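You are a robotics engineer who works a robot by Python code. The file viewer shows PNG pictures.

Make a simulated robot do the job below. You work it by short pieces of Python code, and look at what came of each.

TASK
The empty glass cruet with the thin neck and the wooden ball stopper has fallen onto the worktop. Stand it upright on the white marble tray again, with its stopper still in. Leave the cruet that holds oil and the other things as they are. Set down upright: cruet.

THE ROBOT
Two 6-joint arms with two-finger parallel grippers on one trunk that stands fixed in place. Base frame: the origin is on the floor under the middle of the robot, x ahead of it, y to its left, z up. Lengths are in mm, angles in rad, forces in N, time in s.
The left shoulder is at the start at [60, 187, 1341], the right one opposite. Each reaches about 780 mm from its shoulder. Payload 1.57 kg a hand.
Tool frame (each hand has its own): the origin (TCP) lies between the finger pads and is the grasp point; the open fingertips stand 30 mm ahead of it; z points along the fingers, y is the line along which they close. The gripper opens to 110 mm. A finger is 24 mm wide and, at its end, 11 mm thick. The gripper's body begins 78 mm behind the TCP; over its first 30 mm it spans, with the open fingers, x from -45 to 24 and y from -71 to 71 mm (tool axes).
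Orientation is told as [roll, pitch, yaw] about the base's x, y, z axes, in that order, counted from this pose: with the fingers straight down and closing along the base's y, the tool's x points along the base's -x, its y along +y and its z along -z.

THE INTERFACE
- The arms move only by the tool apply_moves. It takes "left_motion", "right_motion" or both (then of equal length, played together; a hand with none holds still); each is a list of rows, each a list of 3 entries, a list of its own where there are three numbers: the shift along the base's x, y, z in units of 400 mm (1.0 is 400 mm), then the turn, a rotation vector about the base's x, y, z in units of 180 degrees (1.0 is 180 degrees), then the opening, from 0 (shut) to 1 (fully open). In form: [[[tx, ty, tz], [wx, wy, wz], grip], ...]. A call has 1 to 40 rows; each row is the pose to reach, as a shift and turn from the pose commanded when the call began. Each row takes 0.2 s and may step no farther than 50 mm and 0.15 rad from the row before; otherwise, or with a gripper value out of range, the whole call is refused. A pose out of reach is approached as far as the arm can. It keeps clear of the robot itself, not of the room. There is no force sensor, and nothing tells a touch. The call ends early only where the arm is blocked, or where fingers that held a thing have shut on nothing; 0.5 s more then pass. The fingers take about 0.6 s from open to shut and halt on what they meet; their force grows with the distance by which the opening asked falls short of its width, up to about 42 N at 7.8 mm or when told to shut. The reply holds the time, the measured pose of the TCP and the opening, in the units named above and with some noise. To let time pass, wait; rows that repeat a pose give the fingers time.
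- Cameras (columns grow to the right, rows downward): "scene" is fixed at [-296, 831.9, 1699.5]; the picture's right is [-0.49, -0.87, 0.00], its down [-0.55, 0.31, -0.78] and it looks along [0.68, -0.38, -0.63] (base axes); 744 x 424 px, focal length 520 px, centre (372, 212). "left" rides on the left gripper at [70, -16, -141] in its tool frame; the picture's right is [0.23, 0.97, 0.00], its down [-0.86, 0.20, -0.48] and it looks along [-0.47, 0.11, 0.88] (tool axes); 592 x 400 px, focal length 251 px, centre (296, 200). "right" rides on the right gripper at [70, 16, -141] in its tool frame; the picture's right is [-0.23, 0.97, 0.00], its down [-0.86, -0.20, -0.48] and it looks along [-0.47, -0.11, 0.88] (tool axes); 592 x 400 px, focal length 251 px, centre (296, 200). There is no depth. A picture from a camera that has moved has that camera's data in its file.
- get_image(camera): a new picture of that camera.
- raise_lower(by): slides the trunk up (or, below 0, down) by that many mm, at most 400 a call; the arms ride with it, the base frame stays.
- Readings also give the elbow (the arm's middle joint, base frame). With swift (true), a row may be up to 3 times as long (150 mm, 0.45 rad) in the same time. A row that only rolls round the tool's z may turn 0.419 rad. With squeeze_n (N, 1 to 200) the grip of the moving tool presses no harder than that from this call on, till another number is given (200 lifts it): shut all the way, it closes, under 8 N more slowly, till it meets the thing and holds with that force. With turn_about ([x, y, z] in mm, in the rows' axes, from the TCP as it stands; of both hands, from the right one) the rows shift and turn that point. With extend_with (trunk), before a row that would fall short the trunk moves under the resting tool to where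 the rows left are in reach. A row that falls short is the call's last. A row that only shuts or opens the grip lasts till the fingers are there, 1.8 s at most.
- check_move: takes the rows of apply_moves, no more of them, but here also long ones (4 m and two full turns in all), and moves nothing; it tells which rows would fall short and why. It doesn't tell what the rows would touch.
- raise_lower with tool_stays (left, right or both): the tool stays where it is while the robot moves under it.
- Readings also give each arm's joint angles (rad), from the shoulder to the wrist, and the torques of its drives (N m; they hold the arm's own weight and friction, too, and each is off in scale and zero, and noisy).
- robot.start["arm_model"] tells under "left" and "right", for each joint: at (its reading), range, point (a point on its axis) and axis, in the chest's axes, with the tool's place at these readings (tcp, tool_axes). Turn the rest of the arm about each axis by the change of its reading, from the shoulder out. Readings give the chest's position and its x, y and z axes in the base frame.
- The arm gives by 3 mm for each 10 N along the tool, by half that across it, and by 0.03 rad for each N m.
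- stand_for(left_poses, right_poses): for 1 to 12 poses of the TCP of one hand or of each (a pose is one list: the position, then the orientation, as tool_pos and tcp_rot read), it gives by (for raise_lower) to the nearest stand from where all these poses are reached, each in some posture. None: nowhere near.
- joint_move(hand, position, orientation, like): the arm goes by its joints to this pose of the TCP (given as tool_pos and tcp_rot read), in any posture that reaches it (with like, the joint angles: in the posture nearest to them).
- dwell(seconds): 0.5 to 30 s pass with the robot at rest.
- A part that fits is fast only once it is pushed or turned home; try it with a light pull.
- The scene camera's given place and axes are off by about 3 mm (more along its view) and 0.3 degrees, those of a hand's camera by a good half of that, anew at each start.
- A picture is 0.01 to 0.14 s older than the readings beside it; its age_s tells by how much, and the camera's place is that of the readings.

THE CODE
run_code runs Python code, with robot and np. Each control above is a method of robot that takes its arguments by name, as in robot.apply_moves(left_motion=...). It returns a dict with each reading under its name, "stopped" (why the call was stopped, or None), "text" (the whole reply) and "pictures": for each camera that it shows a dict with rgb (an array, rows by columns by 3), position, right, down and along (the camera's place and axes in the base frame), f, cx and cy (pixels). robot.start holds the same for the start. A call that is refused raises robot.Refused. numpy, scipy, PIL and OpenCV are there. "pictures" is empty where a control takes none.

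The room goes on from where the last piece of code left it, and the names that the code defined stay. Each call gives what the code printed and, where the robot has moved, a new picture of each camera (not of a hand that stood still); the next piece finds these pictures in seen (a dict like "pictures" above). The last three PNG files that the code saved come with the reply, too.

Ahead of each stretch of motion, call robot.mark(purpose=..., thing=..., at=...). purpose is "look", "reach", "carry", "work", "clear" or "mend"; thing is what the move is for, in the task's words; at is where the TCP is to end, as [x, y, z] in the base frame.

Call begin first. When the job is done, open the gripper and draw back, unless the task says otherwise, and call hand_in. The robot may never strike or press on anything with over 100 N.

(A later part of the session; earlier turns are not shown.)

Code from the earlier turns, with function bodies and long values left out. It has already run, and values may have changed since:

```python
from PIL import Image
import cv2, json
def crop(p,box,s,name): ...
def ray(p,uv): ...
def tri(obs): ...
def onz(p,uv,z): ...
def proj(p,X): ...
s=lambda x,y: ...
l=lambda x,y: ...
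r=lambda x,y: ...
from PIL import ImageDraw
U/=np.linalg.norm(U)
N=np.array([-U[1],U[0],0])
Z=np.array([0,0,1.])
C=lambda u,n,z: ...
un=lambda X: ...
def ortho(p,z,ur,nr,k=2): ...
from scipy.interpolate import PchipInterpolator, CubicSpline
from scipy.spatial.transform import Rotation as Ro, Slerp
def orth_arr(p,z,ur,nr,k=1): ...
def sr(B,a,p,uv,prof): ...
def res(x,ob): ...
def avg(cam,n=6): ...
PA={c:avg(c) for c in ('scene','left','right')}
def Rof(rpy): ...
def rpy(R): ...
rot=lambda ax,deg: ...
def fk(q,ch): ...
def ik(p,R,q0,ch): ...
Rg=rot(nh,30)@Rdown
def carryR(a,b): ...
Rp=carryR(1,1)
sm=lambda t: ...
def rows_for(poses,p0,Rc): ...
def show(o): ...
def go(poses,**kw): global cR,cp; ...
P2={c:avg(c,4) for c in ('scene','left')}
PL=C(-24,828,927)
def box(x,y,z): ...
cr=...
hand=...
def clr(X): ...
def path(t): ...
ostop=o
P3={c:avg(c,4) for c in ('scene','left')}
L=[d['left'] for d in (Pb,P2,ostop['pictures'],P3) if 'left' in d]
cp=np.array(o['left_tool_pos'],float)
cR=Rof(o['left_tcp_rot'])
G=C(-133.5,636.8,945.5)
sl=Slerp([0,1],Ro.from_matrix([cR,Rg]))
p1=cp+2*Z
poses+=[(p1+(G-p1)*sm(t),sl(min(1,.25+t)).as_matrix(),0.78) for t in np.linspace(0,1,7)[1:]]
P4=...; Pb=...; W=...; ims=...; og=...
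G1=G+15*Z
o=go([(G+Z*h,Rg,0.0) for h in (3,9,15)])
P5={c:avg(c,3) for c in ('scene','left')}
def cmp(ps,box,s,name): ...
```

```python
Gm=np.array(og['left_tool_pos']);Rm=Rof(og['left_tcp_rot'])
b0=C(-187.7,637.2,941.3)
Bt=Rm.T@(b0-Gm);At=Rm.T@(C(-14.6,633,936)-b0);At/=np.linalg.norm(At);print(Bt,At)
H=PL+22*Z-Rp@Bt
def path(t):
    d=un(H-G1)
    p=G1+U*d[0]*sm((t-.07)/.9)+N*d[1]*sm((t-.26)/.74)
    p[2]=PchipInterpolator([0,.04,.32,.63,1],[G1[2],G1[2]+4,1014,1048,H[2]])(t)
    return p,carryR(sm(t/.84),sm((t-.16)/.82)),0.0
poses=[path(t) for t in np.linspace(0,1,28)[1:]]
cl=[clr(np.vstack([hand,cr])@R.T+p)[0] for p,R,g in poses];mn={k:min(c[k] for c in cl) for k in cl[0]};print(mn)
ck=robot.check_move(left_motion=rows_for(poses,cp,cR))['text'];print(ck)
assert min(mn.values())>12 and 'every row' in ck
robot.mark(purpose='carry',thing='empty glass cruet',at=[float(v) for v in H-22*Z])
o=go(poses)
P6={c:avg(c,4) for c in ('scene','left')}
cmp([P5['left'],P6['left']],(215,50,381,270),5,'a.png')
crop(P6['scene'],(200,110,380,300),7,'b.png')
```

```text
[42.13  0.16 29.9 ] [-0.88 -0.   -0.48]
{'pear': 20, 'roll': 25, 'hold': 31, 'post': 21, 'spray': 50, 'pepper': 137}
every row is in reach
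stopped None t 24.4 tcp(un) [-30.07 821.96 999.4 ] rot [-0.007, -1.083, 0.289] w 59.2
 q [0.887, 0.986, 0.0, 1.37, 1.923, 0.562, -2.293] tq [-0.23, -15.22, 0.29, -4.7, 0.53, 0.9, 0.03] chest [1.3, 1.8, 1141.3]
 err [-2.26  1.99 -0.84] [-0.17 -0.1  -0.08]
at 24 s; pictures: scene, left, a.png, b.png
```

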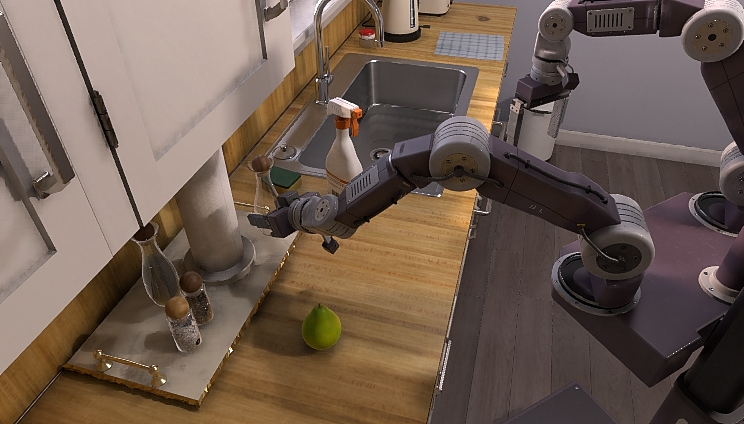

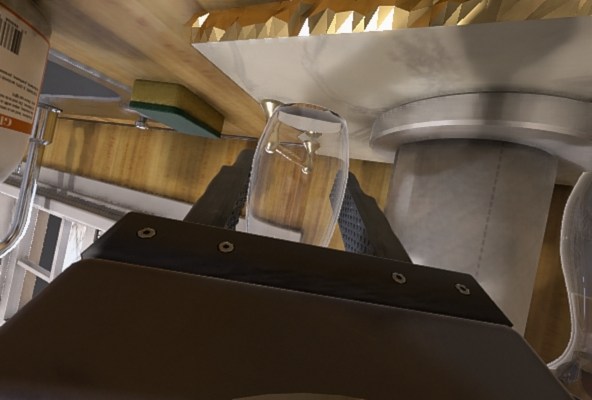

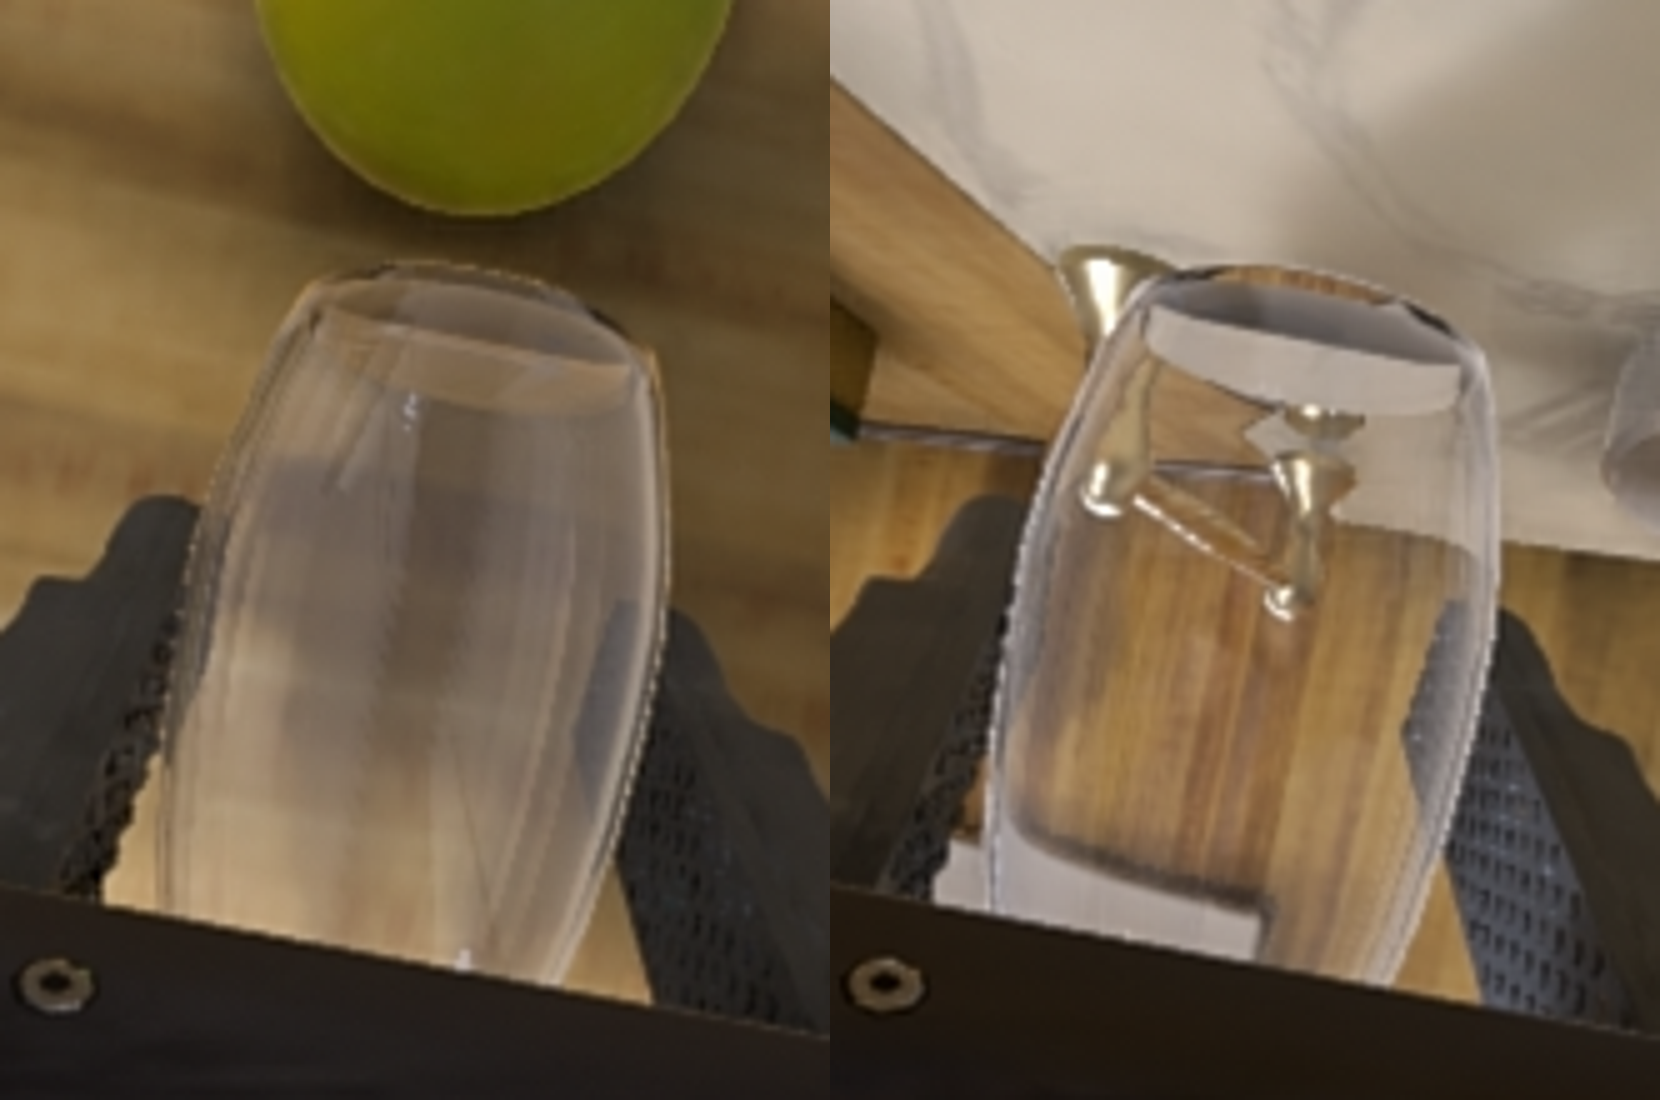

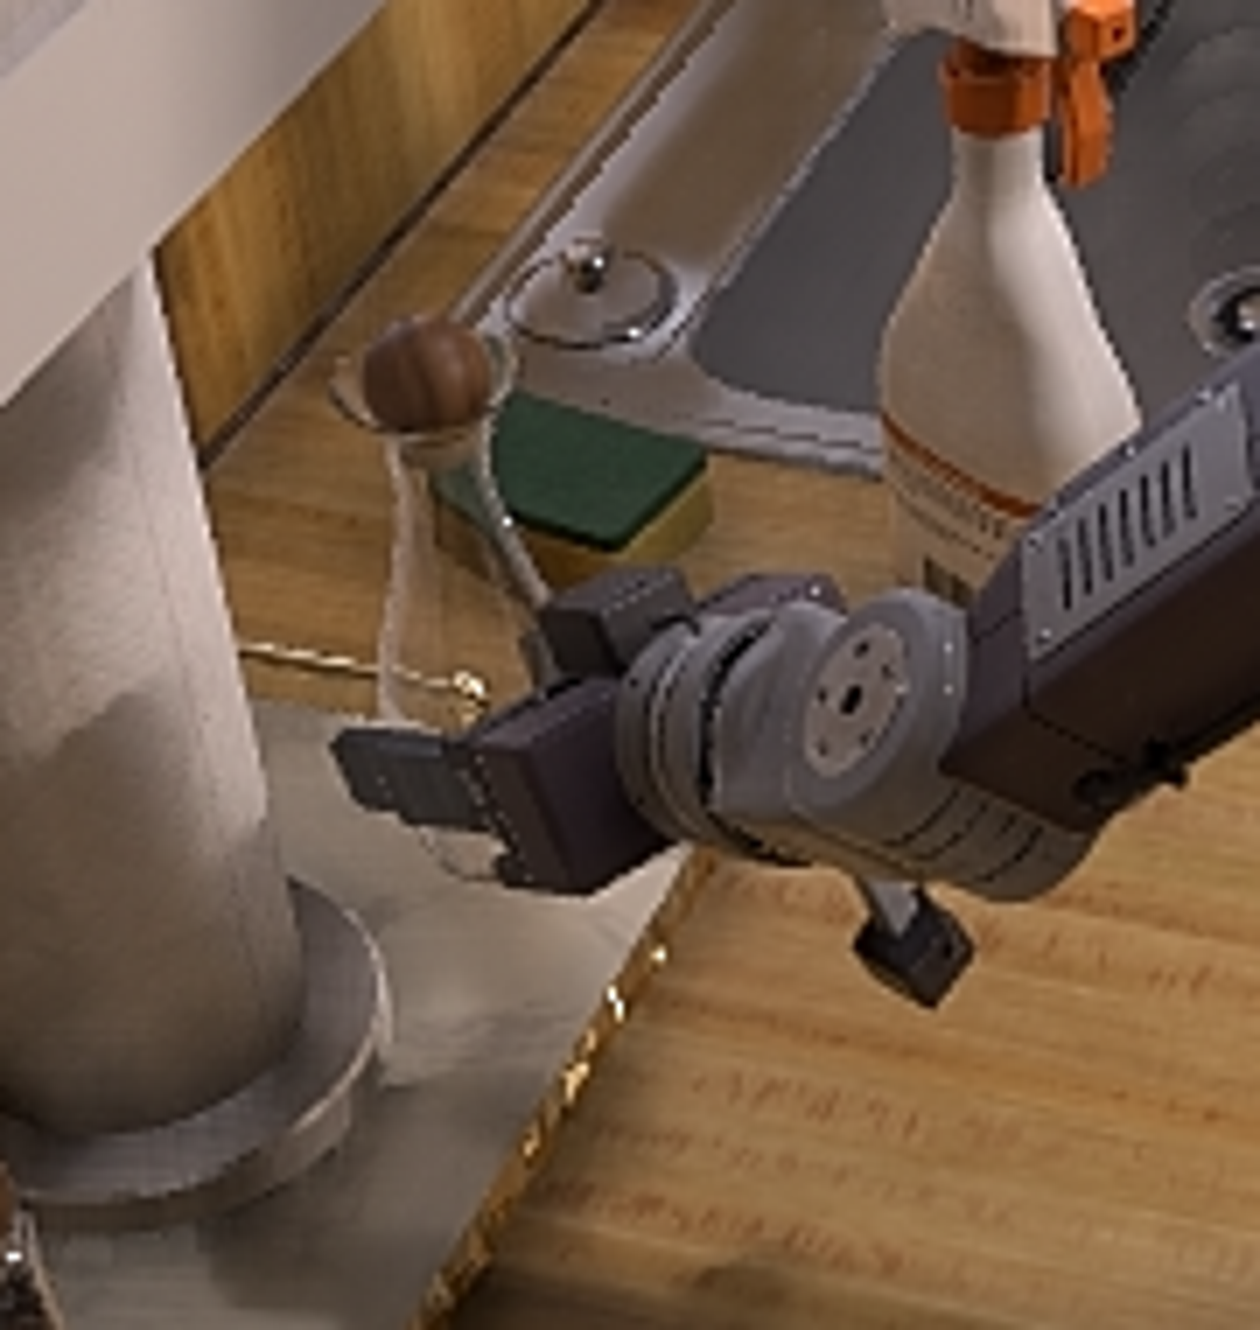

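```python
Tm=np.array(o['left_tool_pos']);Rm6=Rof(o['left_tcp_rot'])
Bw=Tm+Rm6@Bt;Aw=Rm6@At;print('base',un(Bw),'axis',un(Aw)*57.3)
print('ball pred',(proj(P6['scene'],Bw+173.2*Aw)-[200,110])*7,'seen (426,376)')
print('cam',(proj(P6['scene'],P6['left']['position'])-[200,110])*7,un(P6['left']['position']))
L6=P6['left']
c=tri([(L6,(192.5,44)),s(1054,370),l(166,731),r(573,662)]);print('corner',un(c[0]),c[1])
g=cv2.GaussianBlur(L6['rgb'].astype(np.float32),(0,0),.6)
im=Image.fromarray(L6['rgb'].astype(np.uint8)).crop((170,0,592,200)).resize((422*4,800),Image.BICUBIC);d=ImageDraw.Draw(im)
def dot(X,col):
    x,y=(proj(L6,X)-[170,0])*4;d.ellipse([x-2,y-2,x+2,y+2],fill=col)
for u in range(-160,40,10):dot(C(u,779,927),'red')
for n in range(779,1040,15):dot(C(38,n,927),'red')
for u in range(-160,40,10):dot(C(u,1037,927),'red')
for a in np.linspace(0,6.28,24):
    v=22.5*(np.cos(a)*U+np.sin(a)*N);dot(Bw+v,'lime');dot(np.r_[Bw[:2],927]+v,'blue')
im.save('a.png')
```

```text
base [-26.83 827.78 948.17] axis [-0.28 -0.34 57.3 ]
ball pred [425.64 386.08] seen (426,376)
cam [871.69 933.68] [ -92.23  676.81 1005.2 ]
corner [ 38.19 780.99 927.81] [2.16 1.85 0.18 0.35]
at 24 s; pictures: a.png
```

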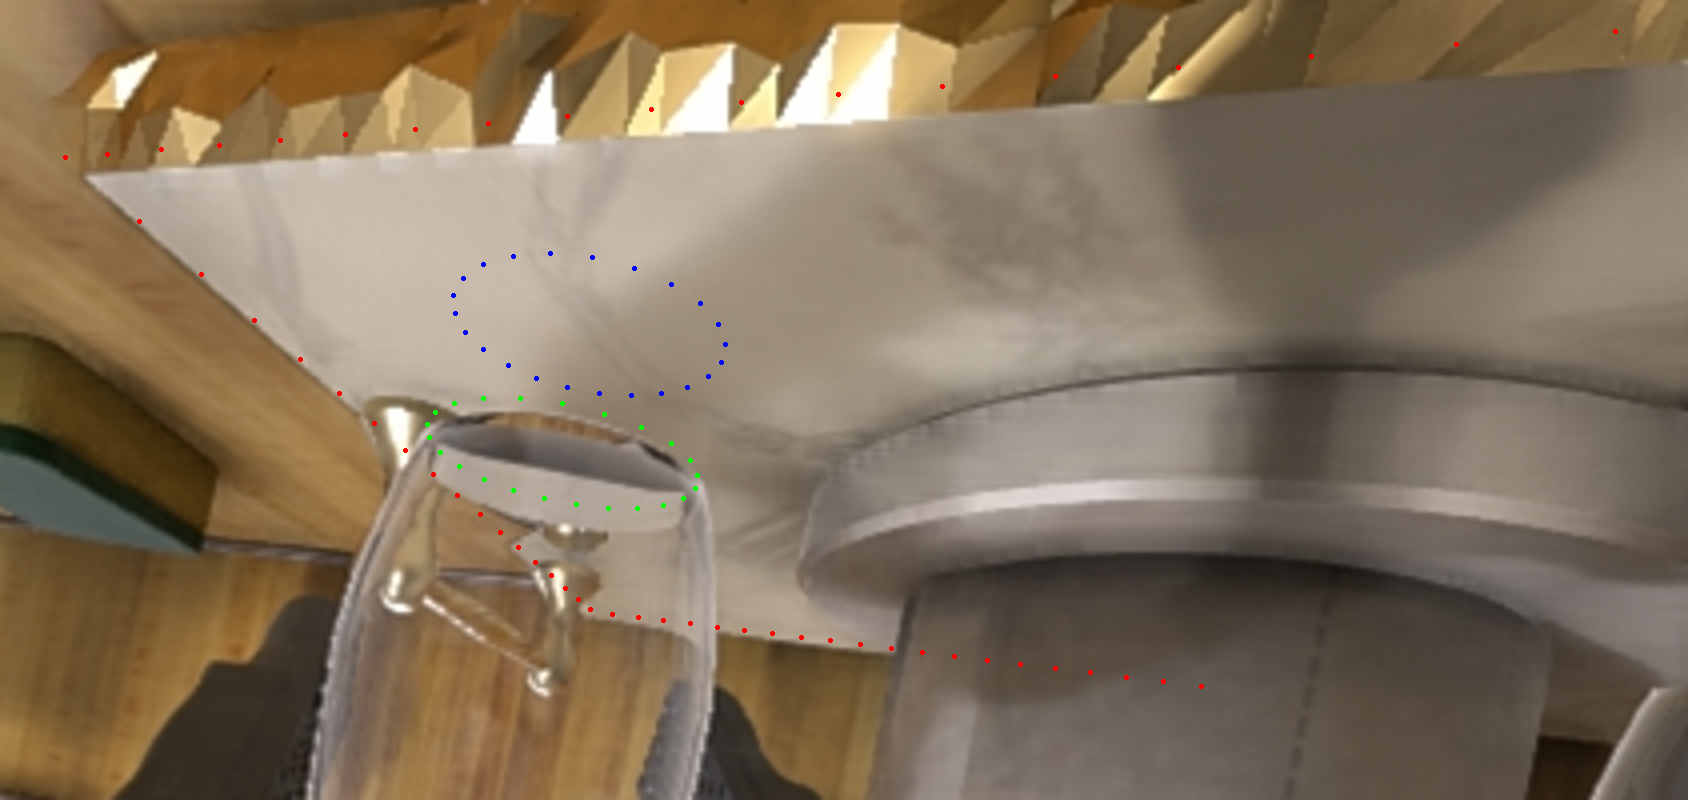

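```python
D=H-22.5*Z+2*U
robot.mark(purpose='carry',thing='empty glass cruet',at=[float(v) for v in D])
o=go([(H+(D-H)*f_,Rp,0.0) for f_ in (.2,.5,.75,.9,1)])
P7={c:avg(c,3) for c in ('scene','left')}
cmp([P6['left'],P7['left']],(215,50,381,270),5,'a.png')
```

```text
stopped None t 25.7 tcp(un) [-26.19 820.88 980.1 ] rot [0.001, -1.087, 0.282] w 59.2
 q [0.88, 1.04, 0.0, 1.361, 2.002, 0.578, -2.379] tq [-0.15, -11.46, 0.44, -2.78, 0.08, 0.17, 0.12] chest [1.7, 2.5, 1139.6]
 err [-1.68 -0.11  2.36] [ 0.1  -0.26 -0.08]
at 26 s; pictures: scene, left, a.png
```

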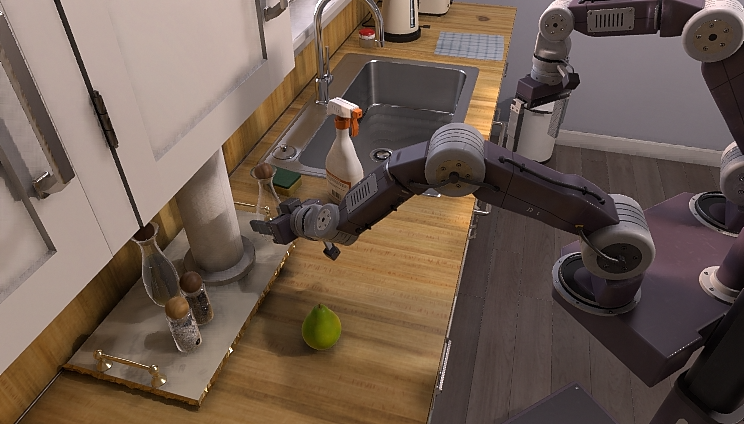

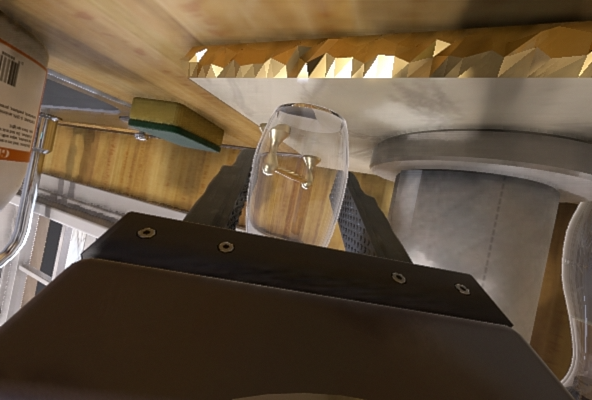

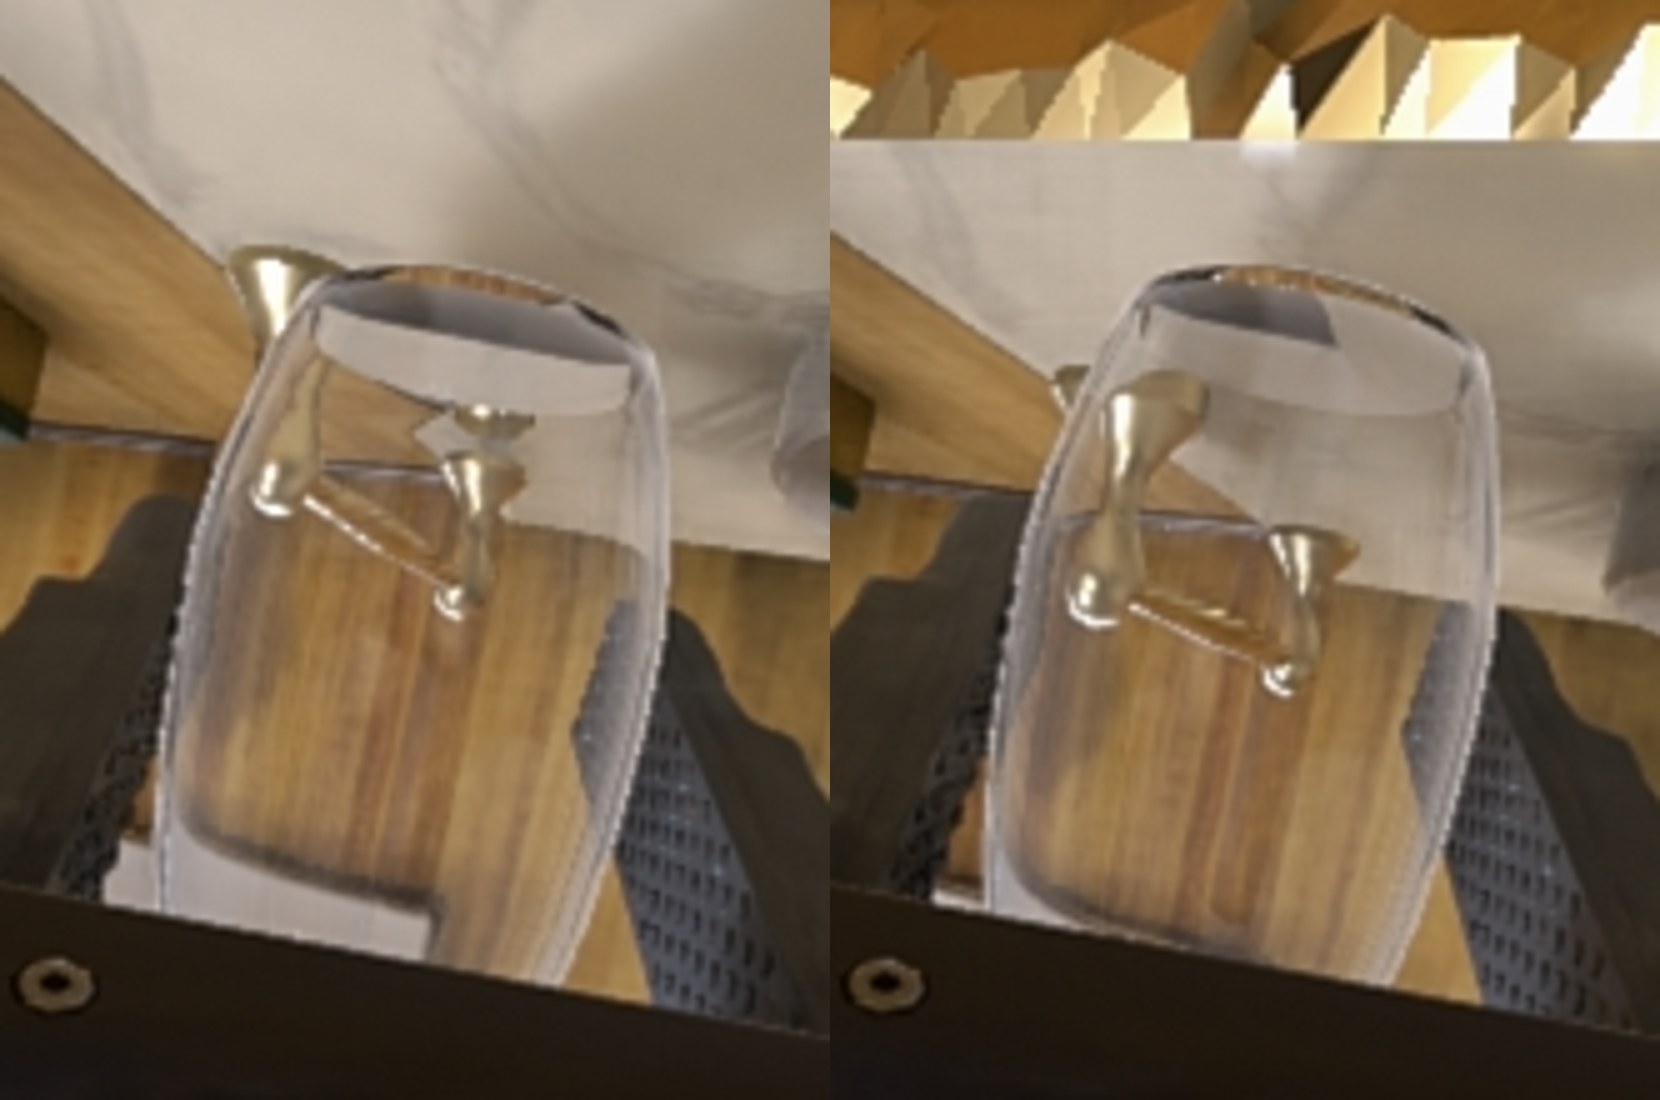

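```python
E=D-150*Rp[:,2]+10*Z
back=[(D+(E-D)*sm(t),Rp,0.75+0.25*sm((t-.6)/.4)) for t in np.linspace(0,1,9)[1:]]
ck=robot.check_move(left_motion=rows_for(back,cp,cR))['text'];print(ck);assert 'every row' in ck
robot.mark(purpose='clear',thing='empty glass cruet',at=[float(v) for v in E])
o=go([(D,Rp,0.75)]+back)
P8={c:avg(c,4) for c in ('scene','left')}
cmp([PA['scene'],P8['scene']],(50,90,400,420),3,'a.png')
crop(P8['scene'],(200,130,340,290),7,'b.png')
Image.fromarray(P8['left']['rgb'].astype(np.uint8)).rotate(180).resize((1480,1000),Image.BICUBIC).save('c.png')
```

```text
every row is in reach
stopped None t 28.7 tcp(un) [ -88.98  705.92 1059.1 ] rot [-0.004, -1.085, 0.292] w 110.1
 q [1.084, 0.585, 0.0, 1.951, 1.941, 0.744, -2.499] tq [-0.13, -10.18, 0.34, -3.96, 0.44, 0.99, 0.03] chest [1.5, 2.8, 1139.4]
 err [-0.05 -0.46  0.94] [-0.06 -0.19  0.24]
at 29 s; pictures: scene, left, b.png, c.png
```

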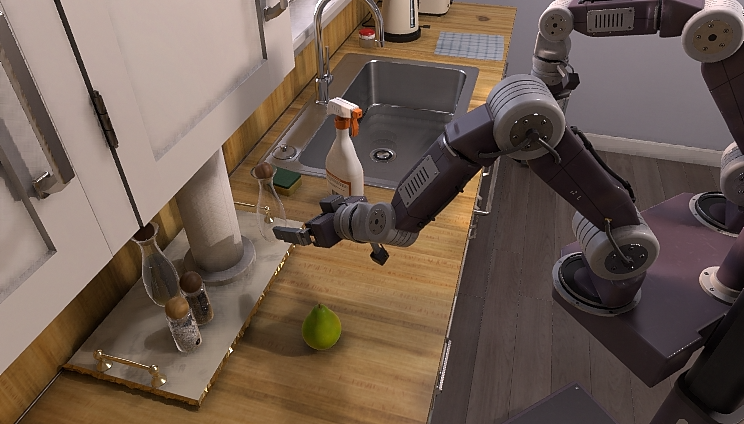

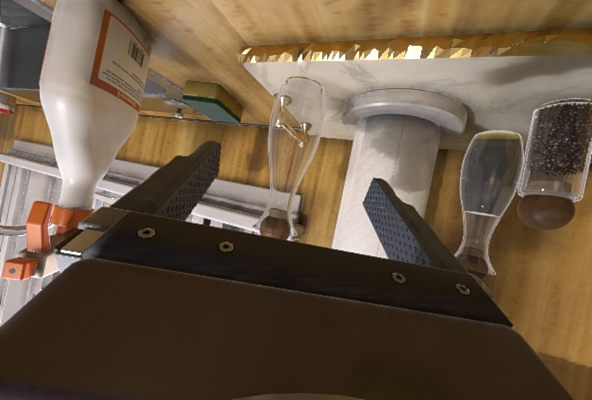

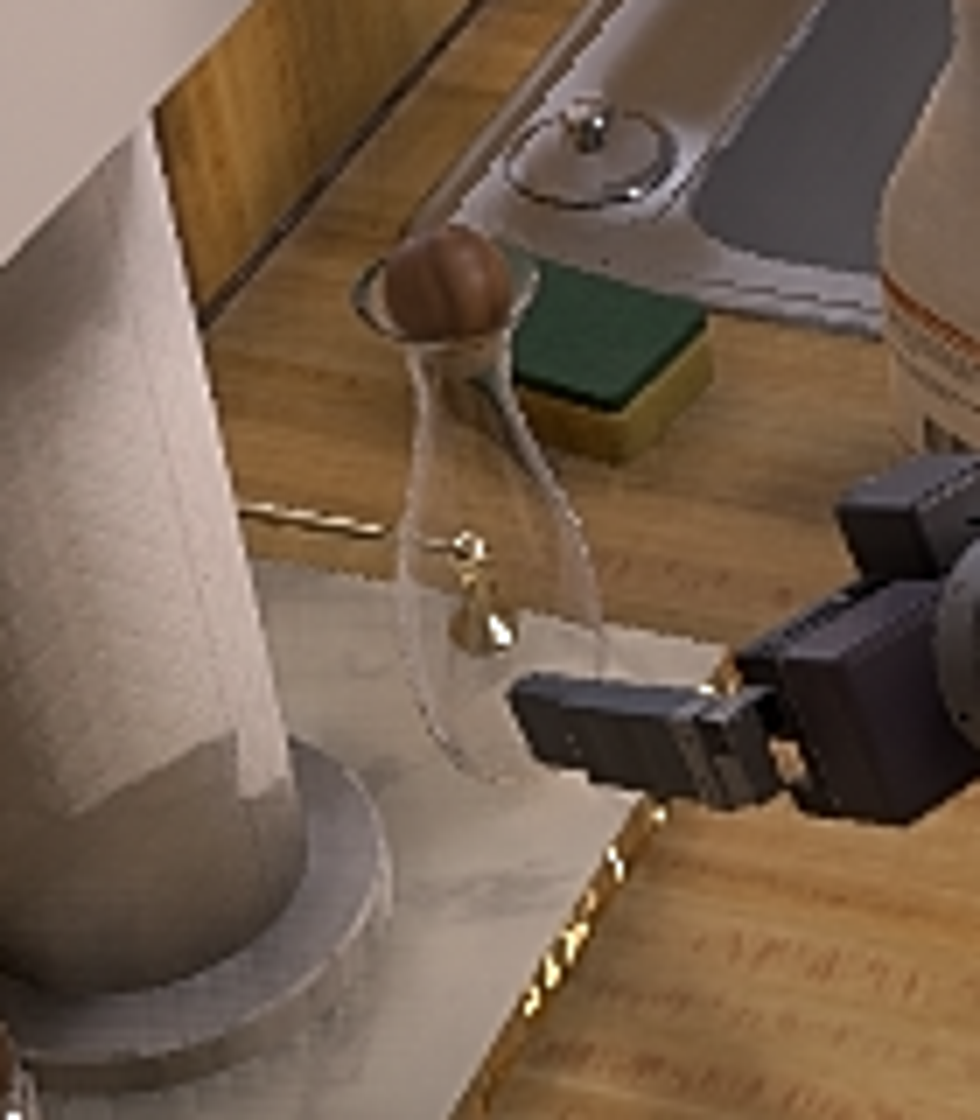

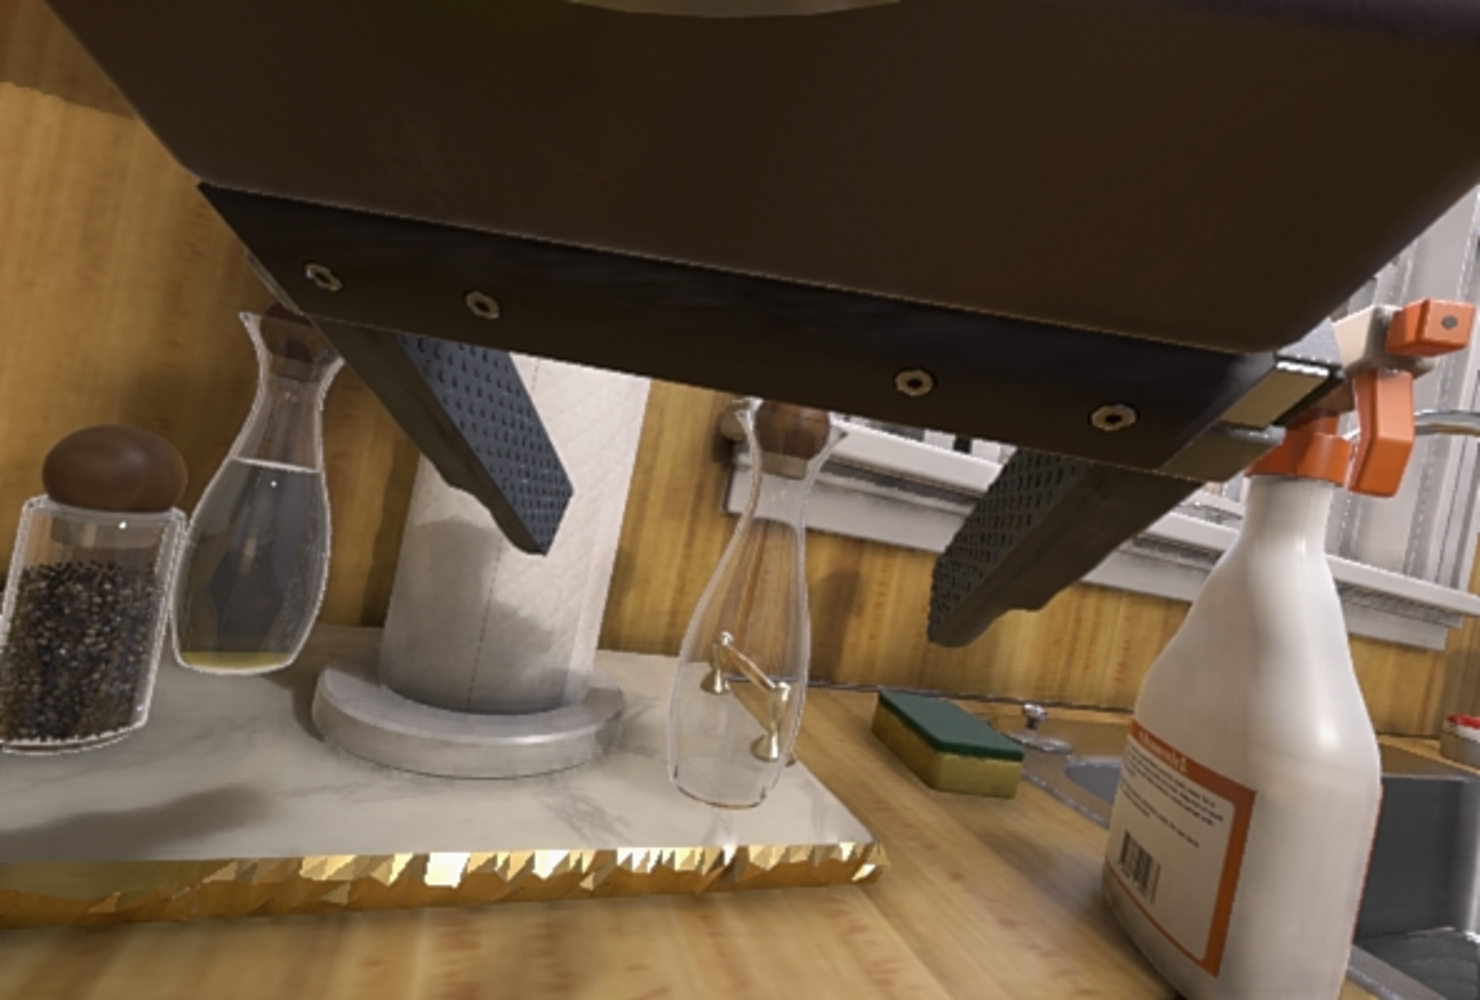

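Request:
hand_in()

```text
Handed in.
```

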